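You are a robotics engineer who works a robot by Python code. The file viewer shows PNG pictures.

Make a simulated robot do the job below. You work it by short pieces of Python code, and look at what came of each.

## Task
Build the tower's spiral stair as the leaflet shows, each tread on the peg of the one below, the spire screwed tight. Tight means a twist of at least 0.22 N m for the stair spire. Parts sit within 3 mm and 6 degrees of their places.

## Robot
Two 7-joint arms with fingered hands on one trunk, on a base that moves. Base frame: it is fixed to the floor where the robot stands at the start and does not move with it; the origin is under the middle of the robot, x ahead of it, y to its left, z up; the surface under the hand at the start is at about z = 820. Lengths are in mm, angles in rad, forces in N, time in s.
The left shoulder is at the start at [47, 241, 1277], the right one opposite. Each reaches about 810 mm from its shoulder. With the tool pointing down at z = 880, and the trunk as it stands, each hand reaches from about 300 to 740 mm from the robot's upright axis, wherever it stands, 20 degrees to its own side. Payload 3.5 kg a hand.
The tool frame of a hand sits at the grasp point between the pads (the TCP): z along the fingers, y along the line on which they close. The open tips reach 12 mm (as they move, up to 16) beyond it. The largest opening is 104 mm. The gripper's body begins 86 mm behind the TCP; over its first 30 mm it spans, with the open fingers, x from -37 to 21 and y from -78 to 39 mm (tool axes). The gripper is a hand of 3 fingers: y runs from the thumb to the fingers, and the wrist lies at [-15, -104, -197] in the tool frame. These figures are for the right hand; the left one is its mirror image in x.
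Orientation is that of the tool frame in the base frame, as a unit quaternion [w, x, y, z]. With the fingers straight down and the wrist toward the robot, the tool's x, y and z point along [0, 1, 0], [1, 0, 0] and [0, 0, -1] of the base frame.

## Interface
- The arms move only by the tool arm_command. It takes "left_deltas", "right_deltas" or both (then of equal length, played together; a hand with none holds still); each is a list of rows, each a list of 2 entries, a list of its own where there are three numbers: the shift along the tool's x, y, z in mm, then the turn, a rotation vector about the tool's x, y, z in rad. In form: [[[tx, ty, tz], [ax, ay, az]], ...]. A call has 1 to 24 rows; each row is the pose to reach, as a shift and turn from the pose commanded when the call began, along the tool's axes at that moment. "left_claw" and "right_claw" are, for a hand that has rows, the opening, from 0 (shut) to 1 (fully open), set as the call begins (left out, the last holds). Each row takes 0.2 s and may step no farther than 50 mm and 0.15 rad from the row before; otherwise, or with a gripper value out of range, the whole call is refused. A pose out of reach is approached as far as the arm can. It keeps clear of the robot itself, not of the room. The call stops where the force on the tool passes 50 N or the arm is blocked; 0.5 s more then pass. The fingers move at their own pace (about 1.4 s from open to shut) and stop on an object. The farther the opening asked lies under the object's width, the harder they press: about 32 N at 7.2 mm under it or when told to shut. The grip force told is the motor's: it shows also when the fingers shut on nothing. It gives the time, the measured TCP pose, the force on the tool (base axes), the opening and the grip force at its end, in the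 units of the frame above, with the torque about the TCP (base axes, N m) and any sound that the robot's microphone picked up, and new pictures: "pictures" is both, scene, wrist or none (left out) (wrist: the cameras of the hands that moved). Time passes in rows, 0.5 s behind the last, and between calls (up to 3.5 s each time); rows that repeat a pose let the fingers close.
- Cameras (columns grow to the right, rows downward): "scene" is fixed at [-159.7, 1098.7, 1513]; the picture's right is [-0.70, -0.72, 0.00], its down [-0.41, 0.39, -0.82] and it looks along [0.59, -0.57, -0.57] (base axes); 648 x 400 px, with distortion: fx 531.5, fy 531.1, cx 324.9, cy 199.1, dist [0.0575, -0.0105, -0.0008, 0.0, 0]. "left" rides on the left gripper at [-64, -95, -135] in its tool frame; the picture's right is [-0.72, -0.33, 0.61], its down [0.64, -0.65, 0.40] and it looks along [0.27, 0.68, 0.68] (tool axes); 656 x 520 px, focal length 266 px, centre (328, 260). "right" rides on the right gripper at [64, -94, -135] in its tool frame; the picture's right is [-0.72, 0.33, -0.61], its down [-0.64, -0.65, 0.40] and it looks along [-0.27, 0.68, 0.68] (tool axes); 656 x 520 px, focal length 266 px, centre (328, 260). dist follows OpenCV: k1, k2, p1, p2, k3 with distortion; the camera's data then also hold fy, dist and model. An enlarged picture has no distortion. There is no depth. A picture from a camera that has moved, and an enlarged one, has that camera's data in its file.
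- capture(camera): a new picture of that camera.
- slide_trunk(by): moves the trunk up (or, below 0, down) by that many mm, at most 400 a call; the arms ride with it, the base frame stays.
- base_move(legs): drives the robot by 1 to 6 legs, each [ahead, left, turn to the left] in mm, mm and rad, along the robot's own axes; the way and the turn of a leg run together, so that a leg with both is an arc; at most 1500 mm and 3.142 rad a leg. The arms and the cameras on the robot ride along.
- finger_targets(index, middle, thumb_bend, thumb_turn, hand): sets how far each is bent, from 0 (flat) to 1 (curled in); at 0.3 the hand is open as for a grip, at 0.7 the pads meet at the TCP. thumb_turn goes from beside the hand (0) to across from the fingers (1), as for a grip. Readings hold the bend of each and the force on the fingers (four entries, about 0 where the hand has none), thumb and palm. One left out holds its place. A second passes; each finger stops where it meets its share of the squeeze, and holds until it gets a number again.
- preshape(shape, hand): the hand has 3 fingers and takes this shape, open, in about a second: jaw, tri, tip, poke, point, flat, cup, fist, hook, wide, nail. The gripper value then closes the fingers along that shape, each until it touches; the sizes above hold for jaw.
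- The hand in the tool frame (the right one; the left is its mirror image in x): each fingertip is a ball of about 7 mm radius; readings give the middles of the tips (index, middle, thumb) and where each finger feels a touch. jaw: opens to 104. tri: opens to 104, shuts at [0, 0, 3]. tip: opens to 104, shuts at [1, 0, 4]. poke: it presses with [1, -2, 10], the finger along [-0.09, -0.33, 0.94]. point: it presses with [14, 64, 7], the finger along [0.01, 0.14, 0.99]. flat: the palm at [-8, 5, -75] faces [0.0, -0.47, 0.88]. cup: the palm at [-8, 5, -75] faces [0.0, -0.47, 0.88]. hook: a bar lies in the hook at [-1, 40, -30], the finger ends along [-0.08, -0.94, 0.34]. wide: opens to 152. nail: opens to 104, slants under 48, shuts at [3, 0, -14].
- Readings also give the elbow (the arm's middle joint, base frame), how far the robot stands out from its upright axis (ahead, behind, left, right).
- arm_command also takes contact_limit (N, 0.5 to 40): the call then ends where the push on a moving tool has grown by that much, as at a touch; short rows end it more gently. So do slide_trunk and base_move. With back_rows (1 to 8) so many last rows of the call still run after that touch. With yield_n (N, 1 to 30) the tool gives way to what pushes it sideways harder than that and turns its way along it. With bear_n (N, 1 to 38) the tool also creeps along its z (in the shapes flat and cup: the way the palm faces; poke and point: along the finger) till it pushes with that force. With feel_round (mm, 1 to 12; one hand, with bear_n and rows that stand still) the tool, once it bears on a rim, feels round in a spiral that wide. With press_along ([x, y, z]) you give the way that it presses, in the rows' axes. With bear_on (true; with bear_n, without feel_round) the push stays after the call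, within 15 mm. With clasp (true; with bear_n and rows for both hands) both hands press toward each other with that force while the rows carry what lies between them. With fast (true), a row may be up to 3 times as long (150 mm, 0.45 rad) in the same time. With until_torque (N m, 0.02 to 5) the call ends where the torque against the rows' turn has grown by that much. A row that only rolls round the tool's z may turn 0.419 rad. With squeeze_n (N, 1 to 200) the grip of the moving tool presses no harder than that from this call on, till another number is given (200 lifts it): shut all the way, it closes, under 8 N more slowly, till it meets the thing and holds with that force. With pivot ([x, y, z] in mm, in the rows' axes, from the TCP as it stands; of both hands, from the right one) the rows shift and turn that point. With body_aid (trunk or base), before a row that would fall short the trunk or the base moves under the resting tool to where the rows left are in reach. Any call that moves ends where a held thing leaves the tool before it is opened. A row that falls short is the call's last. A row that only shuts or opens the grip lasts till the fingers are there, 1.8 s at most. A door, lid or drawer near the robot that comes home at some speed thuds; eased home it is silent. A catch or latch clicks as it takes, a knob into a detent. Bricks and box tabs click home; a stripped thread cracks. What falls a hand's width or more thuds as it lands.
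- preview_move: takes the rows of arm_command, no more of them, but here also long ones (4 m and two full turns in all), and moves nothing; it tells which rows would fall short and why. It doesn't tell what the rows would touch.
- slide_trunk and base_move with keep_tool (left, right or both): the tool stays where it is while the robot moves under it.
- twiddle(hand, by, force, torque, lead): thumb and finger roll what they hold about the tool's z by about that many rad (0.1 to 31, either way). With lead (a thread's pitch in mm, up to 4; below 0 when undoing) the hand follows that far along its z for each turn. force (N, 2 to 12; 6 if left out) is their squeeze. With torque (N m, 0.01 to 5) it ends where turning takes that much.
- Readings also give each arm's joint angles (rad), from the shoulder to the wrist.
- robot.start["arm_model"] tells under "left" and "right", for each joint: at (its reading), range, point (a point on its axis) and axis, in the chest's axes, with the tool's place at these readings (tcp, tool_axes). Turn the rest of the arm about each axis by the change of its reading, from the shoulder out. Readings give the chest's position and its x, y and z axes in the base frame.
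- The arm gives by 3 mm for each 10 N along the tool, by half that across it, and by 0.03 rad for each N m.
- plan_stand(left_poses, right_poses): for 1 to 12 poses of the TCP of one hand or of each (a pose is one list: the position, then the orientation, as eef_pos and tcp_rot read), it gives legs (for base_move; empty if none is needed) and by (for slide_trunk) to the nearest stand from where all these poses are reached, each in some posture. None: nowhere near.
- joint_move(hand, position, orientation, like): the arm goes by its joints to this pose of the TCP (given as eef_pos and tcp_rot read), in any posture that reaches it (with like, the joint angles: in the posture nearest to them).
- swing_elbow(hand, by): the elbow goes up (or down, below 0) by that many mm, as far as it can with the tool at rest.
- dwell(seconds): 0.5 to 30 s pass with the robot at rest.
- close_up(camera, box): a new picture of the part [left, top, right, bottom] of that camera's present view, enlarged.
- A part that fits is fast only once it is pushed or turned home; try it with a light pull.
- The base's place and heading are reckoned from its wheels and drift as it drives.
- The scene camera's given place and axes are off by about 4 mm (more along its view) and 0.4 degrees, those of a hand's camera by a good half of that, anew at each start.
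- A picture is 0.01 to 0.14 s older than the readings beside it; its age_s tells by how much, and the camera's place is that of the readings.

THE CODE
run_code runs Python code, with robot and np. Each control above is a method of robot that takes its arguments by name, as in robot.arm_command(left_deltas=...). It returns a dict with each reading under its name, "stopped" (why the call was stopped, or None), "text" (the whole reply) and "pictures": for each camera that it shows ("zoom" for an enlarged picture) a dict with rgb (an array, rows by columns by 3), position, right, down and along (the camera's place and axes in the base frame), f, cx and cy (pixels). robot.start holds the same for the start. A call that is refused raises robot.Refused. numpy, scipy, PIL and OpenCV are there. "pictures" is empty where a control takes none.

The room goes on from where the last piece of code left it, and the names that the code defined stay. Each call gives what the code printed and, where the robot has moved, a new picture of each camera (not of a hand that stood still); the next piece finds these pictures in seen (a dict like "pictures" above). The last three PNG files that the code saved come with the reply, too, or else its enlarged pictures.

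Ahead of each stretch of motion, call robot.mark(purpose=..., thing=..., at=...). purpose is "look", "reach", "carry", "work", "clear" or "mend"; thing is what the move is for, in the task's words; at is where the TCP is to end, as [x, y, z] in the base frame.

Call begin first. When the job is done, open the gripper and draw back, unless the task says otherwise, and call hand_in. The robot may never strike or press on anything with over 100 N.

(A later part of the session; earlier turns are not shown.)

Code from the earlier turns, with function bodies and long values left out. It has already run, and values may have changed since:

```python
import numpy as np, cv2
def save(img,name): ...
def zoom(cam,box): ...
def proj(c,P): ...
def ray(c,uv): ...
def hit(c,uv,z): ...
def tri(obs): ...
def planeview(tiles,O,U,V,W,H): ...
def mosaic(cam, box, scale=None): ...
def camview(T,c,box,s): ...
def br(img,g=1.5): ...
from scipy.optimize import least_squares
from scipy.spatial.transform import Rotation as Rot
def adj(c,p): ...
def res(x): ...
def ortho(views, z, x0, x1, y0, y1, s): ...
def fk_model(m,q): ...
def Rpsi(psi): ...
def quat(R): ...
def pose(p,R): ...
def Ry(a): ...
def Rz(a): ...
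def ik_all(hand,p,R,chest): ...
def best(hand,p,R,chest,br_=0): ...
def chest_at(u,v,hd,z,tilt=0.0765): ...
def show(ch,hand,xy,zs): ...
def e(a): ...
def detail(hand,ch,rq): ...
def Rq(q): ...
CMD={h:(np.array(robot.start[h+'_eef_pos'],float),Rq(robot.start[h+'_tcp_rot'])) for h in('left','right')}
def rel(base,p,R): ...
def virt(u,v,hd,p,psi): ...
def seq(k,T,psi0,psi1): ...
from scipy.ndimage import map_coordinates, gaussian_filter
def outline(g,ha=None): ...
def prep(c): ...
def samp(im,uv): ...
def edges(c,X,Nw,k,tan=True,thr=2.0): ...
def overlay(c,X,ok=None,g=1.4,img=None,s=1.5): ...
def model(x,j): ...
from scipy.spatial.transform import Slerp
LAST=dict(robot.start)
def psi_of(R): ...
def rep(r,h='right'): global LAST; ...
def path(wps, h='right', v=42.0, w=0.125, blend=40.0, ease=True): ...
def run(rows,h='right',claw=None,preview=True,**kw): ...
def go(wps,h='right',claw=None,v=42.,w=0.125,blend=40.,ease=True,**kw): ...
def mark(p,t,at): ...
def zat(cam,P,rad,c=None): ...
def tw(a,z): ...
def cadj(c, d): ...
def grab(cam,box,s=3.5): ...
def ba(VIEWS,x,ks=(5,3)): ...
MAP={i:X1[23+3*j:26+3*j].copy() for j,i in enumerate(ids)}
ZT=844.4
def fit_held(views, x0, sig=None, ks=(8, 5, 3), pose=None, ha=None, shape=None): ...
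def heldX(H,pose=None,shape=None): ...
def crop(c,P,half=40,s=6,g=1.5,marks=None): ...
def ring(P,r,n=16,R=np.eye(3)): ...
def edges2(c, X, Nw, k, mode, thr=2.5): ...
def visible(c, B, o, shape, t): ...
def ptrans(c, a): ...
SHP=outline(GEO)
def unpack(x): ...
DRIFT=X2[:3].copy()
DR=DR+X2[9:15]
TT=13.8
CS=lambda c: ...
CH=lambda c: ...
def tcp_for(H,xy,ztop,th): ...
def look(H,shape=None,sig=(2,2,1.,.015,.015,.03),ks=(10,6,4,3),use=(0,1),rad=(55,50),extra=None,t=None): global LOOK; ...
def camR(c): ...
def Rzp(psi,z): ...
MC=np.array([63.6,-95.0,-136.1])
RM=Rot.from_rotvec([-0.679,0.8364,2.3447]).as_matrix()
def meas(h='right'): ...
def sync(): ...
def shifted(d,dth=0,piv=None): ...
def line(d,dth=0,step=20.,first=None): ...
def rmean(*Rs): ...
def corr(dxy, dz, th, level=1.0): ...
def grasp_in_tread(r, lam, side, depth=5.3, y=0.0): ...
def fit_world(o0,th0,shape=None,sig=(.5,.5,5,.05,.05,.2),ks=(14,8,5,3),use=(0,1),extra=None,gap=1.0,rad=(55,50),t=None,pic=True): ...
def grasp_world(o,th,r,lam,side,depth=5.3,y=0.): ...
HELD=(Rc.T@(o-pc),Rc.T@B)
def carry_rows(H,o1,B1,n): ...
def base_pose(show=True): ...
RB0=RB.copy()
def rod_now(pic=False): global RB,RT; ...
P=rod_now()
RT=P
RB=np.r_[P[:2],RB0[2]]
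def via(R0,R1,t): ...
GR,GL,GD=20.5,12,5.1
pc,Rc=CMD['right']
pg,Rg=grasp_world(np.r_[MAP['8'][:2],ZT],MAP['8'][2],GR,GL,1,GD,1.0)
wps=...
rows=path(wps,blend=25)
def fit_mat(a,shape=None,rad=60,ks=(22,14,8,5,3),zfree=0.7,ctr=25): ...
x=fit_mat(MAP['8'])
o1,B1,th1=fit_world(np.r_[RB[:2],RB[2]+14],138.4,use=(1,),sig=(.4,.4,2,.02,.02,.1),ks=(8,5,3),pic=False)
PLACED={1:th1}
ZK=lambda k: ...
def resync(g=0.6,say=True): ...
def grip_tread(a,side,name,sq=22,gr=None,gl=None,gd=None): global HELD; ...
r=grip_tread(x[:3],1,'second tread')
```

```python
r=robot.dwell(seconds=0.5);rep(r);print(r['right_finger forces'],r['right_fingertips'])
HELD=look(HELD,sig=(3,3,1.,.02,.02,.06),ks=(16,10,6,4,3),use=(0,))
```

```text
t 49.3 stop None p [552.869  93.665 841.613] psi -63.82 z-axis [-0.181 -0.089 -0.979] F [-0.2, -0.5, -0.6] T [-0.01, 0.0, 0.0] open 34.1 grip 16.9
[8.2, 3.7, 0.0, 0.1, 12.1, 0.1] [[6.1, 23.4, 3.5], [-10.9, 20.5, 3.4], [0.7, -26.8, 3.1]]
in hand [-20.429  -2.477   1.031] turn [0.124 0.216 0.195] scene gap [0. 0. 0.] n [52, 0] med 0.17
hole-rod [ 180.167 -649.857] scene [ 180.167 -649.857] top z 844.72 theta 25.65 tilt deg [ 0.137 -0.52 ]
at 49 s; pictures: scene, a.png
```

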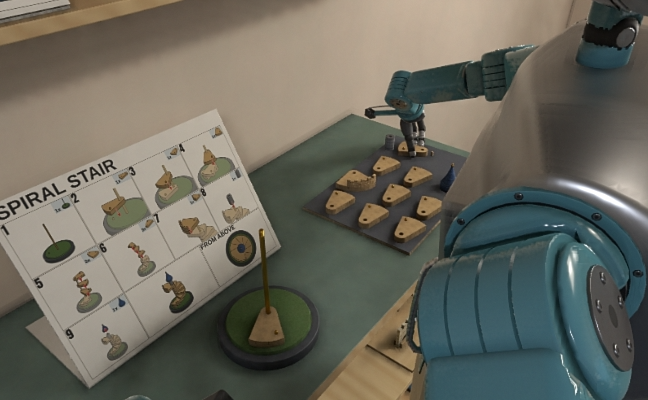

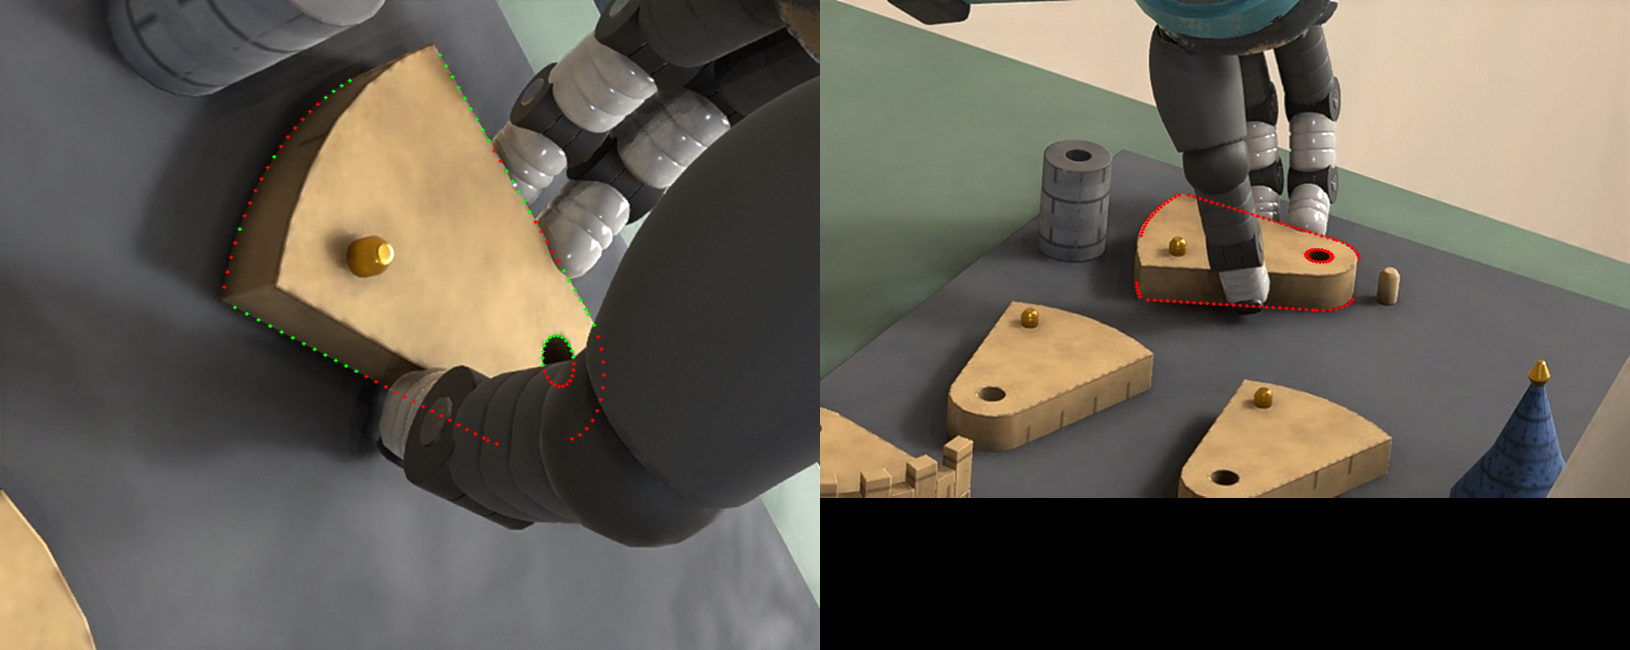

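```python
def Rvia(R0,R1,t,dpsi):
    # turn by dpsi about the upright, and blend the lean
    Ra=Rz(np.radians(dpsi*t))@R0;Rb=Rz(np.radians(-dpsi*(1-t)))@R1;return via(Ra,Rb,t)
def carry(th,name,dpsi=None,gap=6.5,shape=None,t=None,**kw):
    global HELD,RT,RB
    RT=rod_now();RB=np.r_[RT[:2],RB0[2]];resync()
    pc,Rc=CMD['right'];pt,Rt=tcp_for(HELD,RT,RT[2]+(t or TT)+gap,th)
    if dpsi is None: dpsi=(psi_of(Rt)-psi_of(Rc)+180)%360-180
    d=pt[:2]-pc[:2];u=d/np.linalg.norm(d)
    wps=[(pc+[0,0,14],Rc),(pc+np.r_[8*u,55],Rc),(np.r_[pt[:2]-150*u,pt[2]+14],Rvia(Rc,Rt,0.8,dpsi)),(np.r_[pt[:2]-25*u,pt[2]+14],Rt),(pt,Rt)]
    mark('carry',name,pt)
    for v,w in((45,.13),(49,.145)):
        rows=path(wps,v=v,w=w,blend=20)
        if len(rows)<=23: break
    rows=[(pc+[0,0,7],Rc)]+rows
    r=run(rows)
    if r is None: return
    print(len(rows),r['right_finger forces'],r['right_joint angles']);resync()
    HELD=look(HELD,shape=shape,sig=(2,2,1.5,.025,.025,.04),ks=(14,9,6,4,3),extra=ring(RT,2.9),t=t,**kw);return r
r=carry(174.6,'second tread')
```

```text
rod tip [ 353.374  736.914 1034.957] moved [-0.092  0.089] err 0.060
   cmd err [-0.756 -0.415 -1.017] [ 0.149 -0.255 -0.302]
t 54.2 stop None p [ 332.893  741.436 1050.396] psi 85.21 z-axis [ 0.204 -0.009 -0.979] F [-0.3, 0.2, -0.1] T [0.02, -0.01, -0.01] open 29.1 grip 21.5
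    ["right joints allow a turn about the tool's z of: [1.047, -3.491]"]
22 [12.7, 6.0, 0.1, 0.0, 18.7, 0.0] [1.147, 0.504, -1.166, 2.173, 0.887, -1.365, 0.274]
   cmd err [-0.051 -0.158 -1.685] [-0.092 -0.036  0.015]
in hand [-19.826  -2.089   2.362] turn [ 0.189 -0.362  0.127] scene gap [ 0.176  0.312 -0.062] n [71, 80] med 0.29
hole-rod [-0.835  0.764] scene [-0.659  1.076] top z 1052.10 theta 174.80 tilt deg [0.37  0.205]
at 54 s; pictures: scene, right, a.png
```

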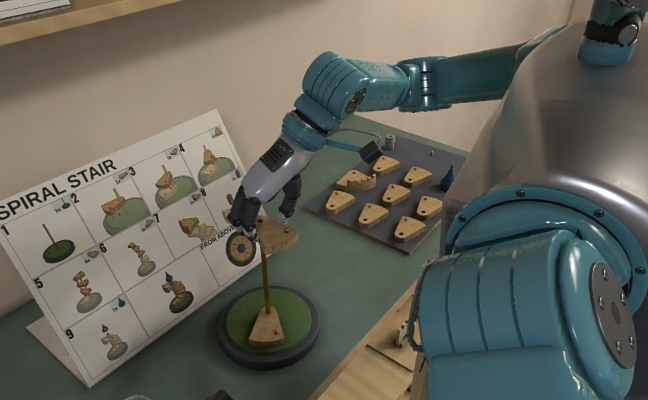

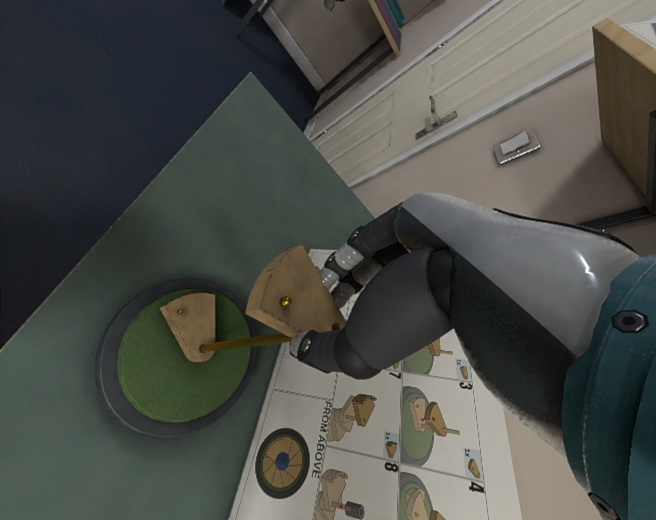

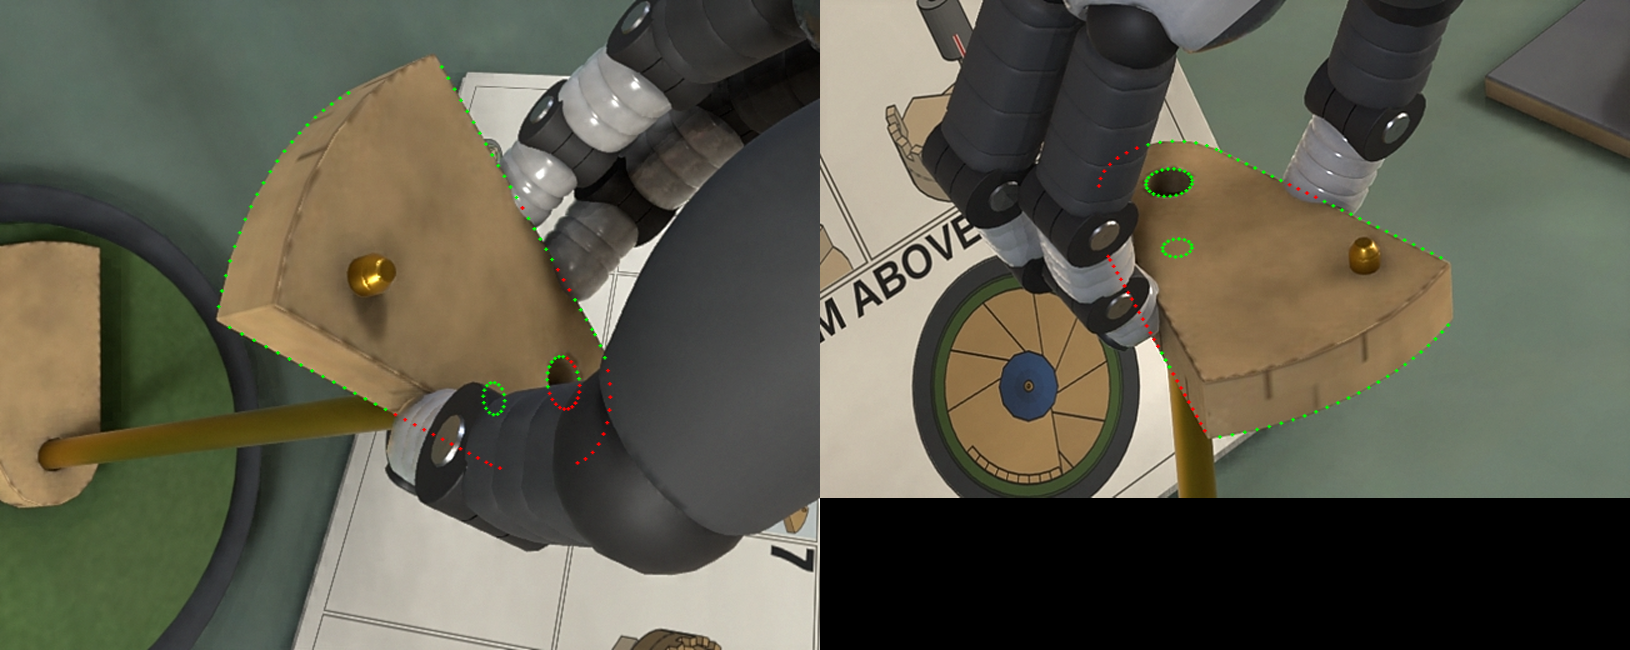

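```python
def thread(th,down=11.,lim=2.5,level=0.7,t=None):
    d=RT[:2]-(LOOK['o'][:2]+0.8*LOOK['gap'][:2]);gap=LOOK['o'][2]-(t or TT)-RT[2]
    p1,R1=corr(d,0,th,level);print('shift',d,'gap %.1f'%gap)
    zs=[max(0,gap-2.5),gap-0.5,gap+1.5,gap+4,gap+down*0.7,gap+down]
    r=run([(p1-[0,0,z],R1) for z in zs],contact_limit=lim)
    if r['stopped']: CMD['right']=(CMD['right'][0],rmean(R1,R1,CMD['right'][1]))
    return r,LOOK['o'][2]-zs[-1]
def slide(dz,lim=5,yn=1,dth=0):
    R0=CMD['right'][1];r=run(line([0,0,dz],dth,12),yield_n=yn,contact_limit=lim)
    CMD['right']=((meas()[0]+LAST['right_eef_pos'])/2,rmean(meas()[1],Rq(LAST['right_tcp_rot'])))
    print('   turned',np.degrees(Rot.from_matrix(CMD['right'][1]@R0.T).as_rotvec()),r['right_finger forces']);return r
mark('work','second tread',CMD['right'][0]-[0,0,175])
r,zt=thread(174.6)
if not r['stopped']: r=slide(ZK(2)+8.5-zt)
HELD=look(HELD,sig=(2,2,1.5,.04,.04,.04),ks=(14,9,6,4,3),extra=ring(RT,2.9));P=rod_now()
```

```text
shift [ 0.694 -1.013] gap 3.3
t 55.8 stop stopped in row 5 (right hand): the force on the tool changed by as much as was asked; the commanded pose now lies on the row's line, as far along as the tool got p [ 334.652  739.511 1044.654] psi 85.07 z-axis [ 0.206 -0.008 -0.979] F [-0.7, 0.0, -0.4] T [-0.02, -0.02, -0.04] open 28.9 grip 21.9
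    ["right joints allow a turn about the tool's z of: [1.047, -3.491]", "stopped in row 5 (right hand): the force on the tool changed by as much as was asked; the commanded pose now lies on the row's line, as far along as the tool got"]
in hand [-19.653  -2.061   1.76 ] turn [-0.022  1.116  0.316] scene gap [0.646 0.525 0.038] n [69, 79] med 0.20
hole-rod [ 0.621 -1.165] scene [ 1.267 -0.64 ] top z 1046.95 theta 174.98 tilt deg [-0.858  0.178]
rod tip [ 362.445  734.263 1034.957] moved [ 9.071 -2.652] err 8.926
at 56 s; pictures: scene, right, a.png
```

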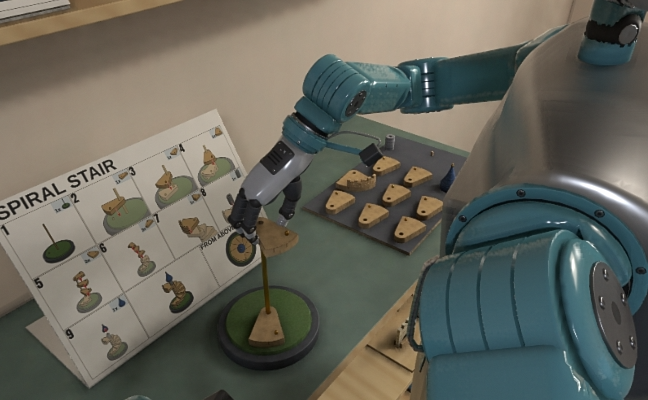

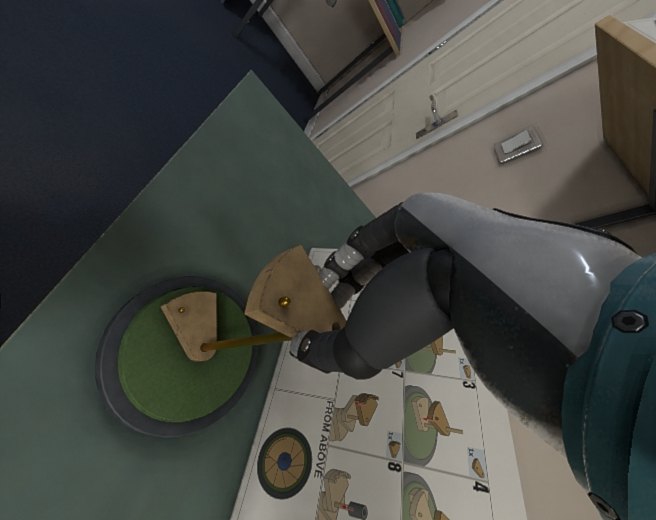

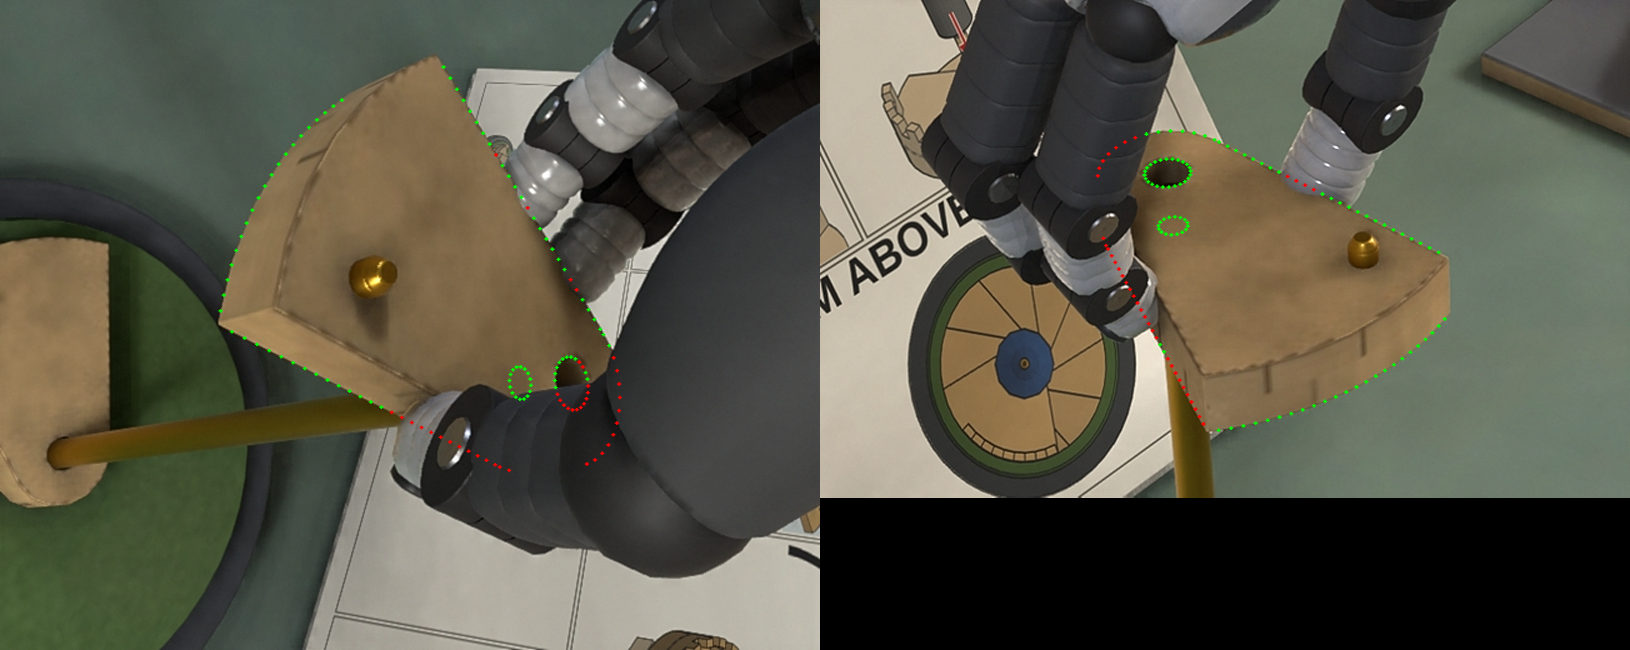

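```python
RR=3.95
def rod_pts(c,xy,zs):
    d=c['position'][:2]-xy;d/=np.linalg.norm(d);n=np.array([-d[1],d[0],0])
    X=np.array([np.r_[0,0,z] for z in zs for s in(1,-1)]);N=np.array([s*n for z in zs for s in(1,-1)]);return X,N
def rod_edges(c,X,N,k):
    prep(c);uv=proj(c,X);t=proj(c,X+[0,0,.1])-uv;t/=np.linalg.norm(t,axis=1)[:,None];n=np.c_[t[:,1],-t[:,0]];n*=np.sign(((proj(c,X+0.1*N)-uv)*n).sum(1))[:,None]
    s=np.arange(-k-2,k+2.01,0.25);pr=0
    for o in(-2,-1,0,1,2): pr=pr+samp(c['_c'][...,2],uv[:,None]+s[None,:,None]*n[:,None]+o*t[:,None])/5
    g=gaussian_filter(np.gradient(pr,s,axis=1),(0,2));i=(g*np.exp(-0.5*(s/(k*1.2))**2)).argmax(1);ii=np.arange(len(i))
    wv=np.clip(g-0.5*g[ii,i][:,None],0,None)*(np.abs(s[None]-s[i][:,None])<2.5);so=(wv*s).sum(1)/np.maximum(wv.sum(1),1e-6)
    tg=uv+so[:,None]*n;h,w=c['_g'].shape;wpx=np.linalg.norm(proj(c,X-RR*N)-uv,axis=1)[:,None]
    ok=(g[ii,i]>2)&(np.abs(so)<k)&(tg[:,0]>4)&(tg[:,0]<w-4)&(tg[:,1]>4)&(tg[:,1]<h-4)
    for fr in(0.45,1.0,1.5):
        q=tg-fr*wpx*n;r_,b_=samp(c['_c'][...,0],q),samp(c['_c'][...,2],q);ok&=(b_<0.27*r_)&(r_>25)
    return tg,n,ok
def look2(H,below=(),shape=None,t=None,sig=(2,2,2,.03,.03,.04),ks=(12,8,5,3,3),rad=(55,50),ctr=(25,0,-5),rodfree=0.15):
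    global LOOK
    shape=shape or SHP;t=t or TT;p,R=meas();cc=p+R@(H[0]+H[1]@ctr);zlow=max([RB[2]]+[b[0][2] for b in below])
    raw=[prep(zat('right',cc,rad[0])),prep(zat('right',np.r_[RT[:2],zlow],68)),prep(zat('right',np.r_[RT[:2],max(zlow+5,cc[2]-55)],30)),prep(zat('scene',cc,rad[1])),prep(zat('scene',np.r_[RT[:2],(zlow+RT[2])/2],75))]
    pe=(p+np.array(LAST['right_eef_pos']))/2
    xp=np.r_[H[0],np.zeros(12),0];xp[6:9]=camR(raw[0]).T@(pe-p);x=xp.copy();sg=np.r_[sig,[.55]*3,[.0025]*3,rodfree,rodfree,.1,1];xp=xp[:16];x=x[:16]
    def un(x):
        cams=[cadj(c,DR+x[6:12]) for c in raw[:3]]+[CS(c) for c in raw[3:]]
        Rt=camR(cadj(raw[0],x[6:12]))@RM.T;pt=cadj(raw[0],x[6:12])['position']-Rt@MC
        return cams,Rt@H[1]@Rot.from_rotvec(x[3:6]).as_matrix(),pt+Rt@x[:3],np.r_[RT[:2]+x[12:14],0],pt,Rt
    zs=np.arange(zlow+2,RT[2]-12,3.)
    for k in ks:
        cams,B,o,ax,_,_=un(x);D=[]
        for j in(0,3):
            Pm,Nm,md=visible(cams[j],B,o,shape,t);D.append(('t',j,Pm,None)+edges2(cams[j],Pm@B.T+o,Nm@B.T,k,md))
        for j in(0,1,2,3,4):
            X,N=rod_pts(cams[j],ax[:2],zs);D.append(('r',j,X,N)+rod_edges(cams[j],X+ax+(RR+x[14])*N,N,min(k,6) if j!=2 else k))
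        for ob,Bb in below:
            Pm,Nm,md=visible(cams[1],Bb,ob,SHP,TT);X=Pm@Bb.T+ob;D.append(('b',1,X,None)+edges2(cams[1],X,Nm@Bb.T,min(k,6),md))
        def pts(d,x,B,o,ax): return d[2]@B.T+o if d[0]=='t' else d[2]+ax+(RR+x[14])*d[3] if d[0]=='r' else d[2]+np.r_[x[12:14],0]
        def f(x):
            cams,B,o,ax,_,_=un(x)
            return np.concatenate([(1 if d[0]=='t' else .6)*((proj(cams[d[1]],pts(d,x,B,o,ax))-d[4])*d[5]).sum(1)[d[6]] for d in D]+[1.2*(x-xp)/sg])
        s=least_squares(f,x,loss='soft_l1',f_scale=0.5,x_scale='jac');x=s.x
    cams,B,o,ax,pt,Rt=un(x);ims={}
    for d in D: ims[d[1]]=overlay(cams[d[1]],pts(d,x,B,o,ax),d[6],img=ims.get(d[1]),s=1.15)
    save(np.vstack([np.hstack([ims[0],ims[1]]),np.pad(np.hstack([ims[3],ims[4]]),((0,0),(0,2*ims[0].shape[1]-2*ims[3].shape[1]),(0,0)))]),'a.png')
    J=s.jac;C=np.linalg.pinv(J.T@J);g=np.array([(lambda u:np.r_[(u[2]-t*u[1][:,2]-u[3])[:2],u[2][2]])(un(x+1e-4*v)) for v in np.eye(16)]);ob=o-t*B[:,2]
    G=(g-np.r_[(ob-ax)[:2],o[2]])/1e-4;sd=np.sqrt(np.diag(G.T@C@G));th=np.degrees(np.arctan2(B[1,0],B[0,0]))%360
    print('in hand',x[:3],'turn',np.degrees(x[3:6]),'cam',x[6:9],np.degrees(x[9:12]),'rod',x[12:15],'n',[int(d[6].sum()) for d in D])
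    print('HOLE bottom-rod',(ob-ax)[:2],'top',(o-ax)[:2],'sd',sd,'top z %.2f theta %.2f'%(o[2],th),'tilt',np.degrees(B[:2,2]))
    LOOK=dict(cams=cams,B=B,o=o,gap=np.zeros(3),th=th,err=(ob-ax)[:2],mid=((o+ob)/2-ax)[:2],ax=ax,pt=pt,Rt=Rt)
    return (x[:3],Rt.T@B)
def below(k): return [(np.r_[RT[:2],ZK(j)],Rz(np.radians(PLACED[j]))) for j in range(max(1,k-1),k)]
HELD=look2(HELD,below(2))
```

```text
in hand [-19.622  -2.224   1.54 ] turn [ 0.115  0.021 -0.101] cam [ 0.922 -0.619  0.513] [ 0.066 -0.063  0.047] rod [ 0.058 -0.03  -0.326] n [70, 78, 84, 78, 62, 12, 72, 96]
HOLE bottom-rod [ 0.803 -0.219] top [ 0.616 -0.153] sd [0.111 0.119 0.15 ] top z 1047.55 theta 174.92 tilt [-0.777  0.274]
at 56 s; pictures: a.png
```

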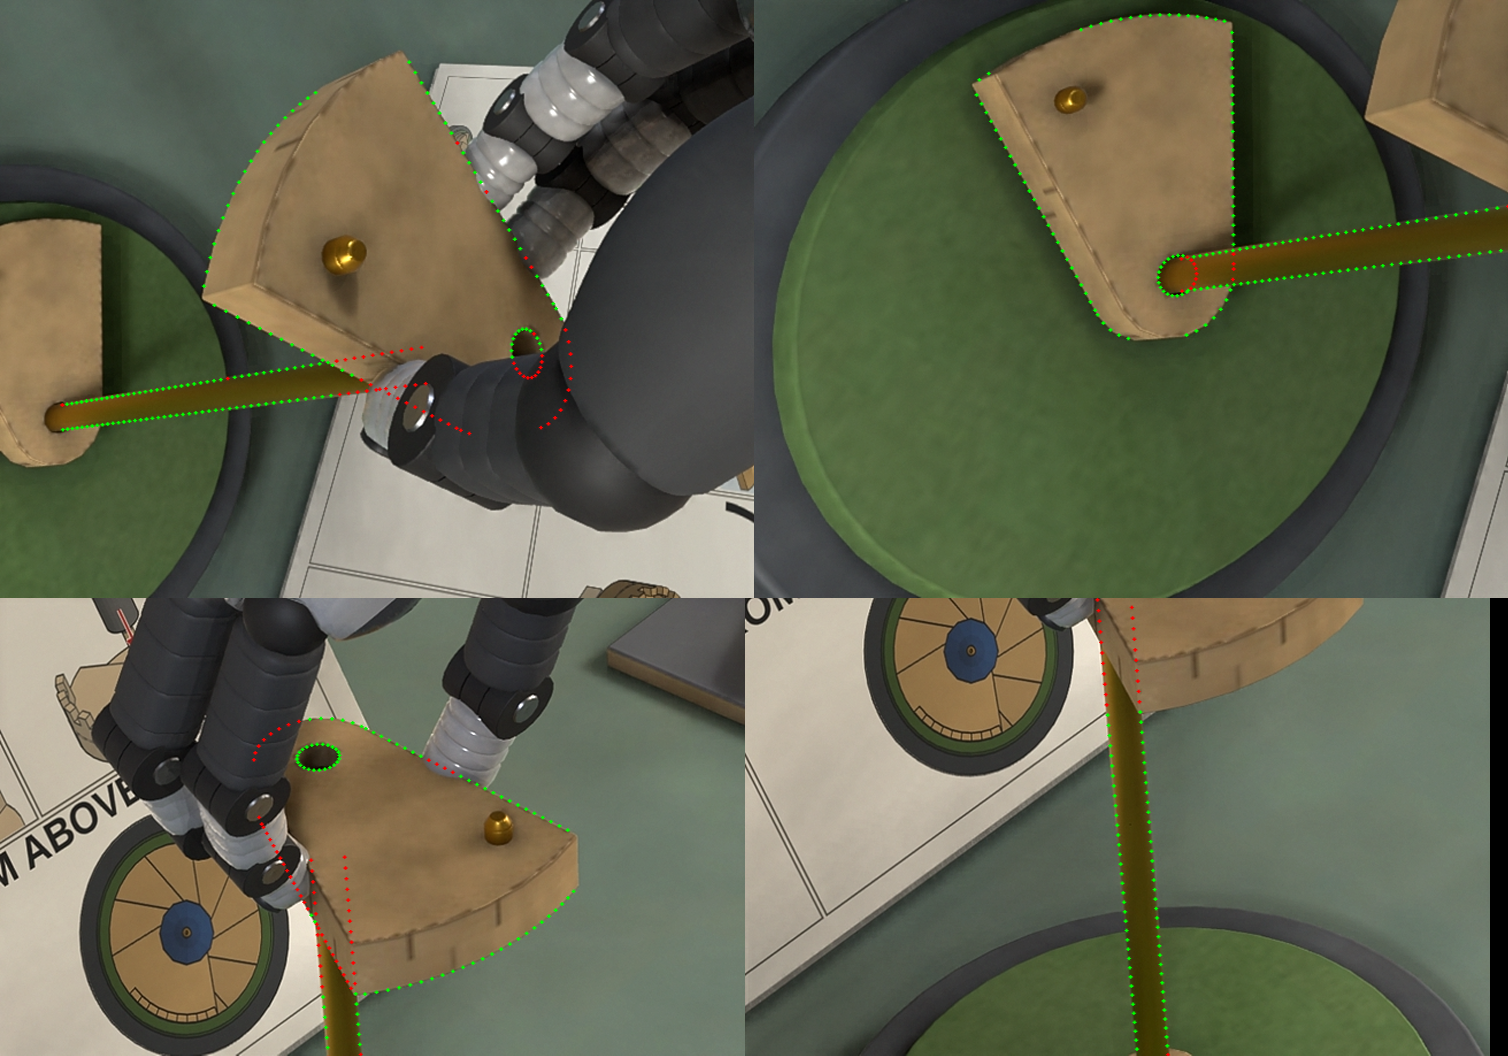

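```python
RR=3.65
def thread(th,down=9.,lim=3,level=0.7,t=None):
    d=-LOOK['mid'] if level>0.5 else -LOOK['err'];gap=LOOK['o'][2]-(t or TT)-RT[2]
    p1,R1=corr(d,0,th,level);print('shift',d,'gap %.1f'%gap)
    zs=[max(0,gap-2.5),max(0,gap-0.5),gap+2,gap+4,gap+down*0.7,gap+down]
    r=run([(p1-[0,0,z],R1) for z in zs],contact_limit=lim)
    if r['stopped']: CMD['right']=(CMD['right'][0],rmean(R1,R1,CMD['right'][1]))
    return r,LOOK['o'][2]-zs[-1]
CMD['right']=(LOOK['pt'],LOOK['Rt'])
r,zt=thread(174.6,level=0.0)
if not r['stopped']: r=slide(ZK(2)+8.5-zt)
HELD=look2(HELD,below(2))
```

```text
shift [-0.803  0.219] gap -1.2
t 57.4 stop None p [ 333.801  741.001 1037.246] psi 84.66 z-axis [ 0.203 -0.01  -0.979] F [-0.4, 0.1, 0.1] T [0.0, -0.01, 0.02] open 29.4 grip 21.9
    ["right joints allow a turn about the tool's z of: [1.047, -3.491]"]
t 58.4 stop stopped in row 2 (right hand): the force on the tool changed by as much as was asked; the commanded pose now lies on the row's line, as far along as the tool got p [ 334.499  741.751 1035.31 ] psi 84.72 z-axis [ 0.205 -0.009 -0.979] F [-0.4, -0.3, 1.4] T [0.03, -0.01, -0.02] open 29.3 grip 21.9
    ["right joints allow a turn about the tool's z of: [1.047, -3.491]", "stopped in row 2 (right hand): the force on the tool changed by as much as was asked; the commanded pose now lies on the row's line, as far along as the tool got"]
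   turned [-0.028 -0.046 -0.106] [12.8, 6.5, 0.0, 0.0, 19.6, 0.1]
in hand [-19.503  -2.501  -0.911] turn [-0.513  5.754 -0.002] cam [-1.038 -0.09   0.251] [-0.063 -0.054  0.065] rod [-0.    -0.011 -0.022] n [71, 82, 79, 74, 64, 8, 60, 97]
HOLE bottom-rod [0.691 0.2  ] top [-0.881  0.289] sd [0.113 0.127 0.148] top z 1039.07 theta 174.46 tilt [-6.526  0.371]
at 58 s; pictures: scene, right, a.png
```

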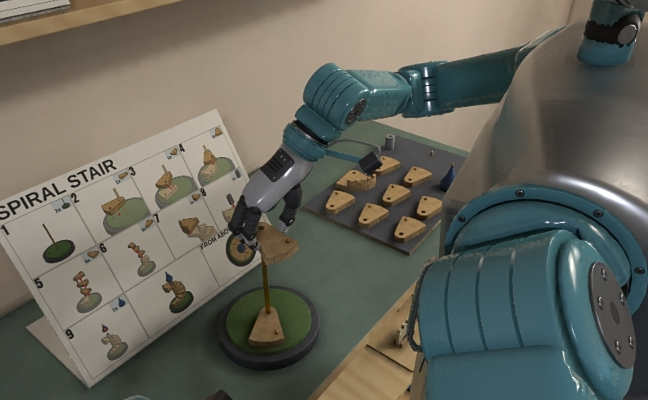

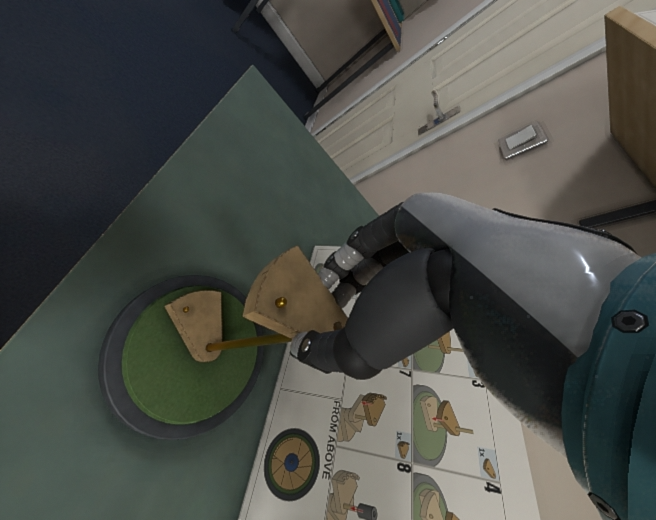

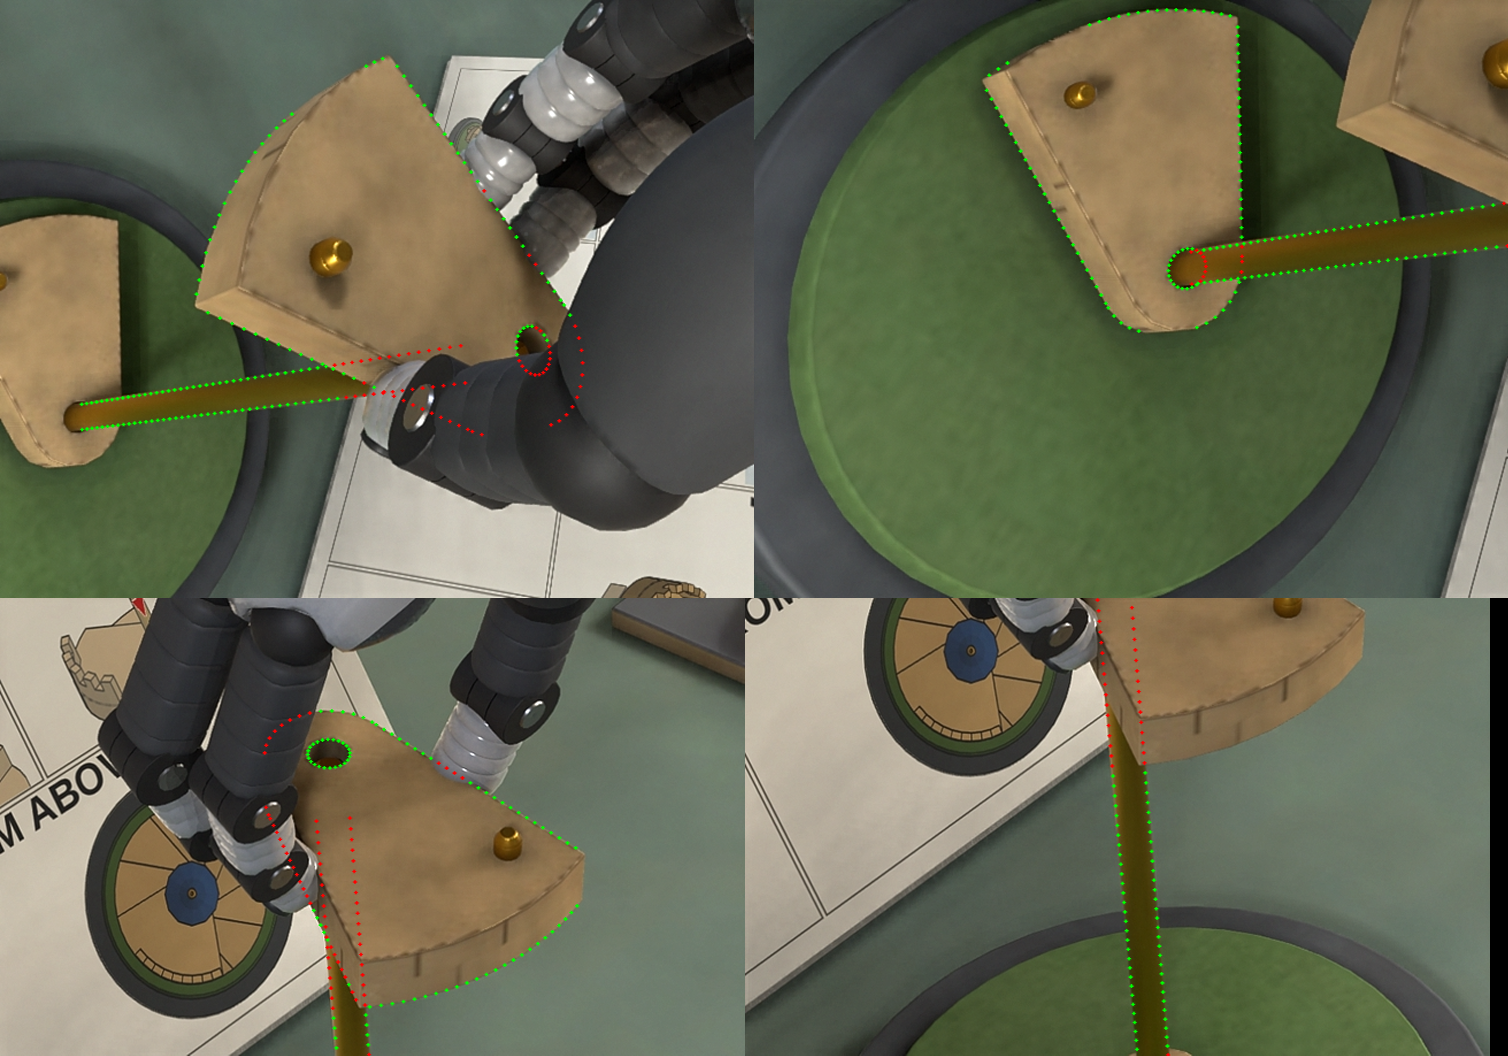

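```python
CMD['right']=(LOOK['pt'],LOOK['Rt']);pc,Rc=CMD['right'];B=LOOK['B'];o=LOOK['o']
def about(pose,piv,w):
    Q_=Rot.from_rotvec(w).as_matrix();return Q_@(pose[0]-piv)+piv,Q_@pose[1]
up=np.array([0,0,1.5]);Y=np.r_[e(LOOK['th']+90),0];piv=o+B@[21,0,-5.5]+up
A=(pc+up,Rc);rows=[A]+[about(A,piv,Y*np.radians(a)) for a in(2,4,6,7.3)];Bp=rows[-1]
piv2=o+B@[0,0,-9.5]+up;w=Rot.from_matrix(Rz(np.radians(LOOK['th']))@B.T).as_rotvec();w[2]=0
rows+=[about(Bp,piv2,w*f) for f in(0.25,0.5,0.75,1.0)]
mark('mend','second tread',rows[-1][0])
r=run(rows);print(r['right_finger forces'],r['right_fingertips'])
p,R=meas();o_=piv2+[0,0,9.5];H=(R.T@(o_-p),R.T@Rz(np.radians(LOOK['th'])))
HELD=look2(H,below(2),ks=(16,10,6,4,3))
```

```text
t 60.5 stop None p [ 334.251  741.03  1037.801] psi 85.01 z-axis [ 0.215 -0.008 -0.976] F [-1.0, 0.1, -0.5] T [0.01, 0.0, -0.04] open 29.4 grip 21.8
    ["right joints allow a turn about the tool's z of: [1.047, -3.491]"]
[12.7, 6.2, 0.1, 0.0, 19.4, 0.0] [[6.3, 21.9, 4.2], [-10.8, 18.8, 3.4], [-0.9, -25.8, 2.7]]
in hand [-19.209  -2.646  -0.068] turn [-0.486  5.206 -0.039] cam [ 0.319 -0.083 -0.178] [-0.062  0.076 -0.052] rod [-0.011 -0.018 -0.034] n [69, 80, 80, 77, 60, 10, 65, 97]
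HOLE bottom-rod [ 0.922 -0.253] top [-0.36  -0.245] sd [0.109 0.126 0.143] top z 1042.55 theta 174.36 tilt [-5.326  0.035]
at 61 s; pictures: scene, right, a.png
```

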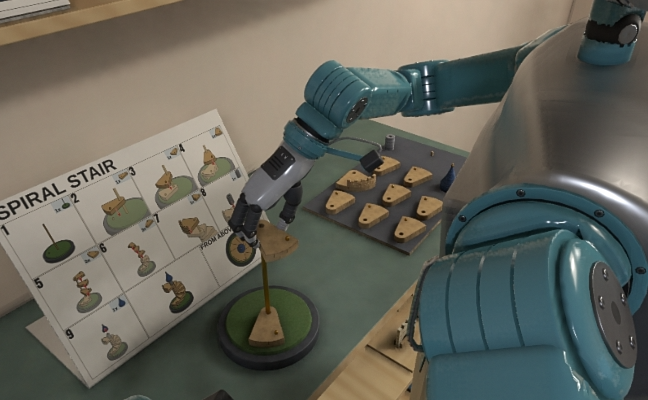

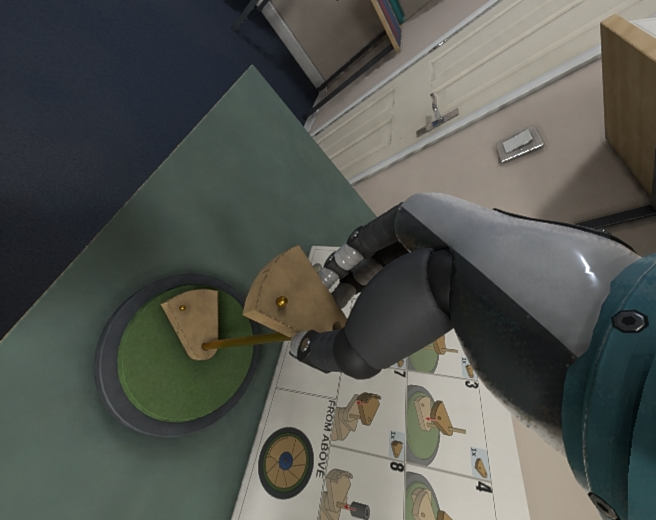

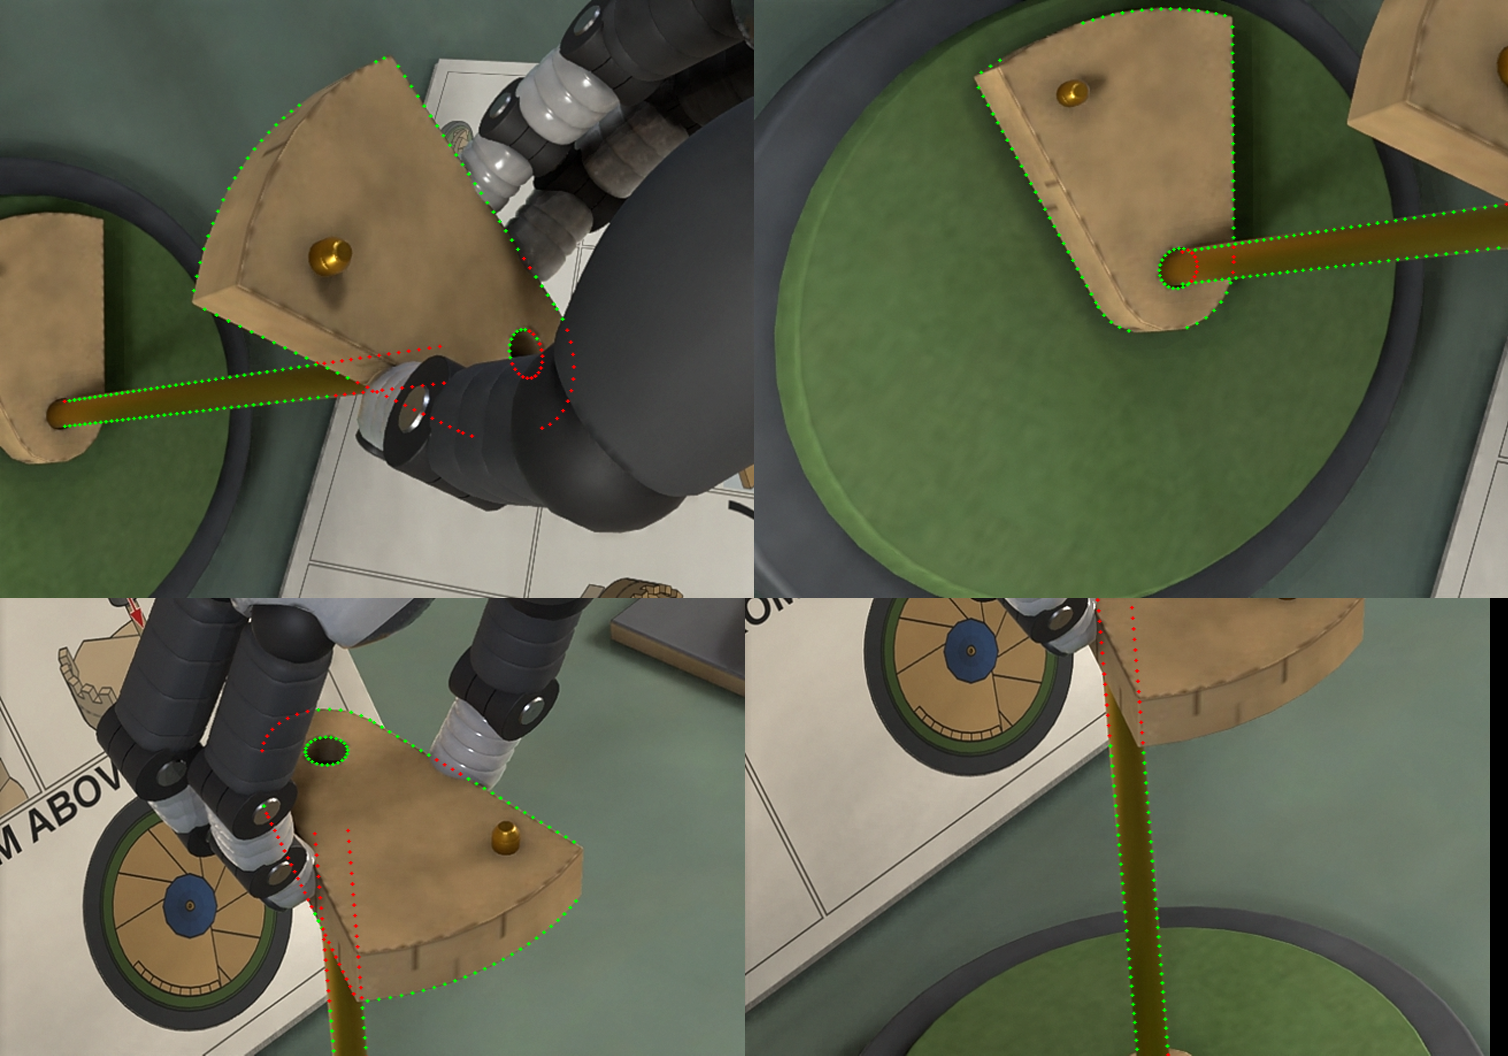

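```python
CMD['right']=(LOOK['pt'],LOOK['Rt'])
p1,R1=corr(-LOOK['mid'],-1.5,174.6,1.0)
pc,Rc=CMD['right'];rows=[(pc+(p1-pc)*f,via(Rc,R1,f)) for f in(.3,.65,1)]
r=run(rows);print(r['right_finger forces'])
HELD=look2(HELD,below(2));print('exec err',LOOK['pt']-p1,np.degrees(Rot.from_matrix(LOOK['Rt']@R1.T).as_rotvec()))
```

```text
t 61.4 stop None p [ 333.691  741.335 1039.225] psi 84.86 z-axis [ 0.129 -0.011 -0.992] F [0.4, -0.7, -0.4] T [0.01, -0.03, -0.01] open 29.4 grip 22.1
    ["right joints allow a turn about the tool's z of: [1.047, -3.316]"]
[12.8, 6.5, 0.0, 0.0, 19.3, 0.1]
in hand [-19.287  -2.602  -0.229] turn [0.039 0.327 0.268] cam [-0.334  1.04   0.939] [0.012 0.018 0.018] rod [-0.009 -0.005 -0.027] n [70, 82, 80, 79, 68, 12, 67, 96]
HOLE bottom-rod [ 0.064 -0.107] top [-0.061 -0.057] sd [0.109 0.119 0.145] top z 1040.82 theta 174.56 tilt [-0.521  0.207]
exec err [-0.086  0.016 -0.442] [-0.137 -0.2   -0.327]
at 61 s; pictures: scene, right, a.png
```

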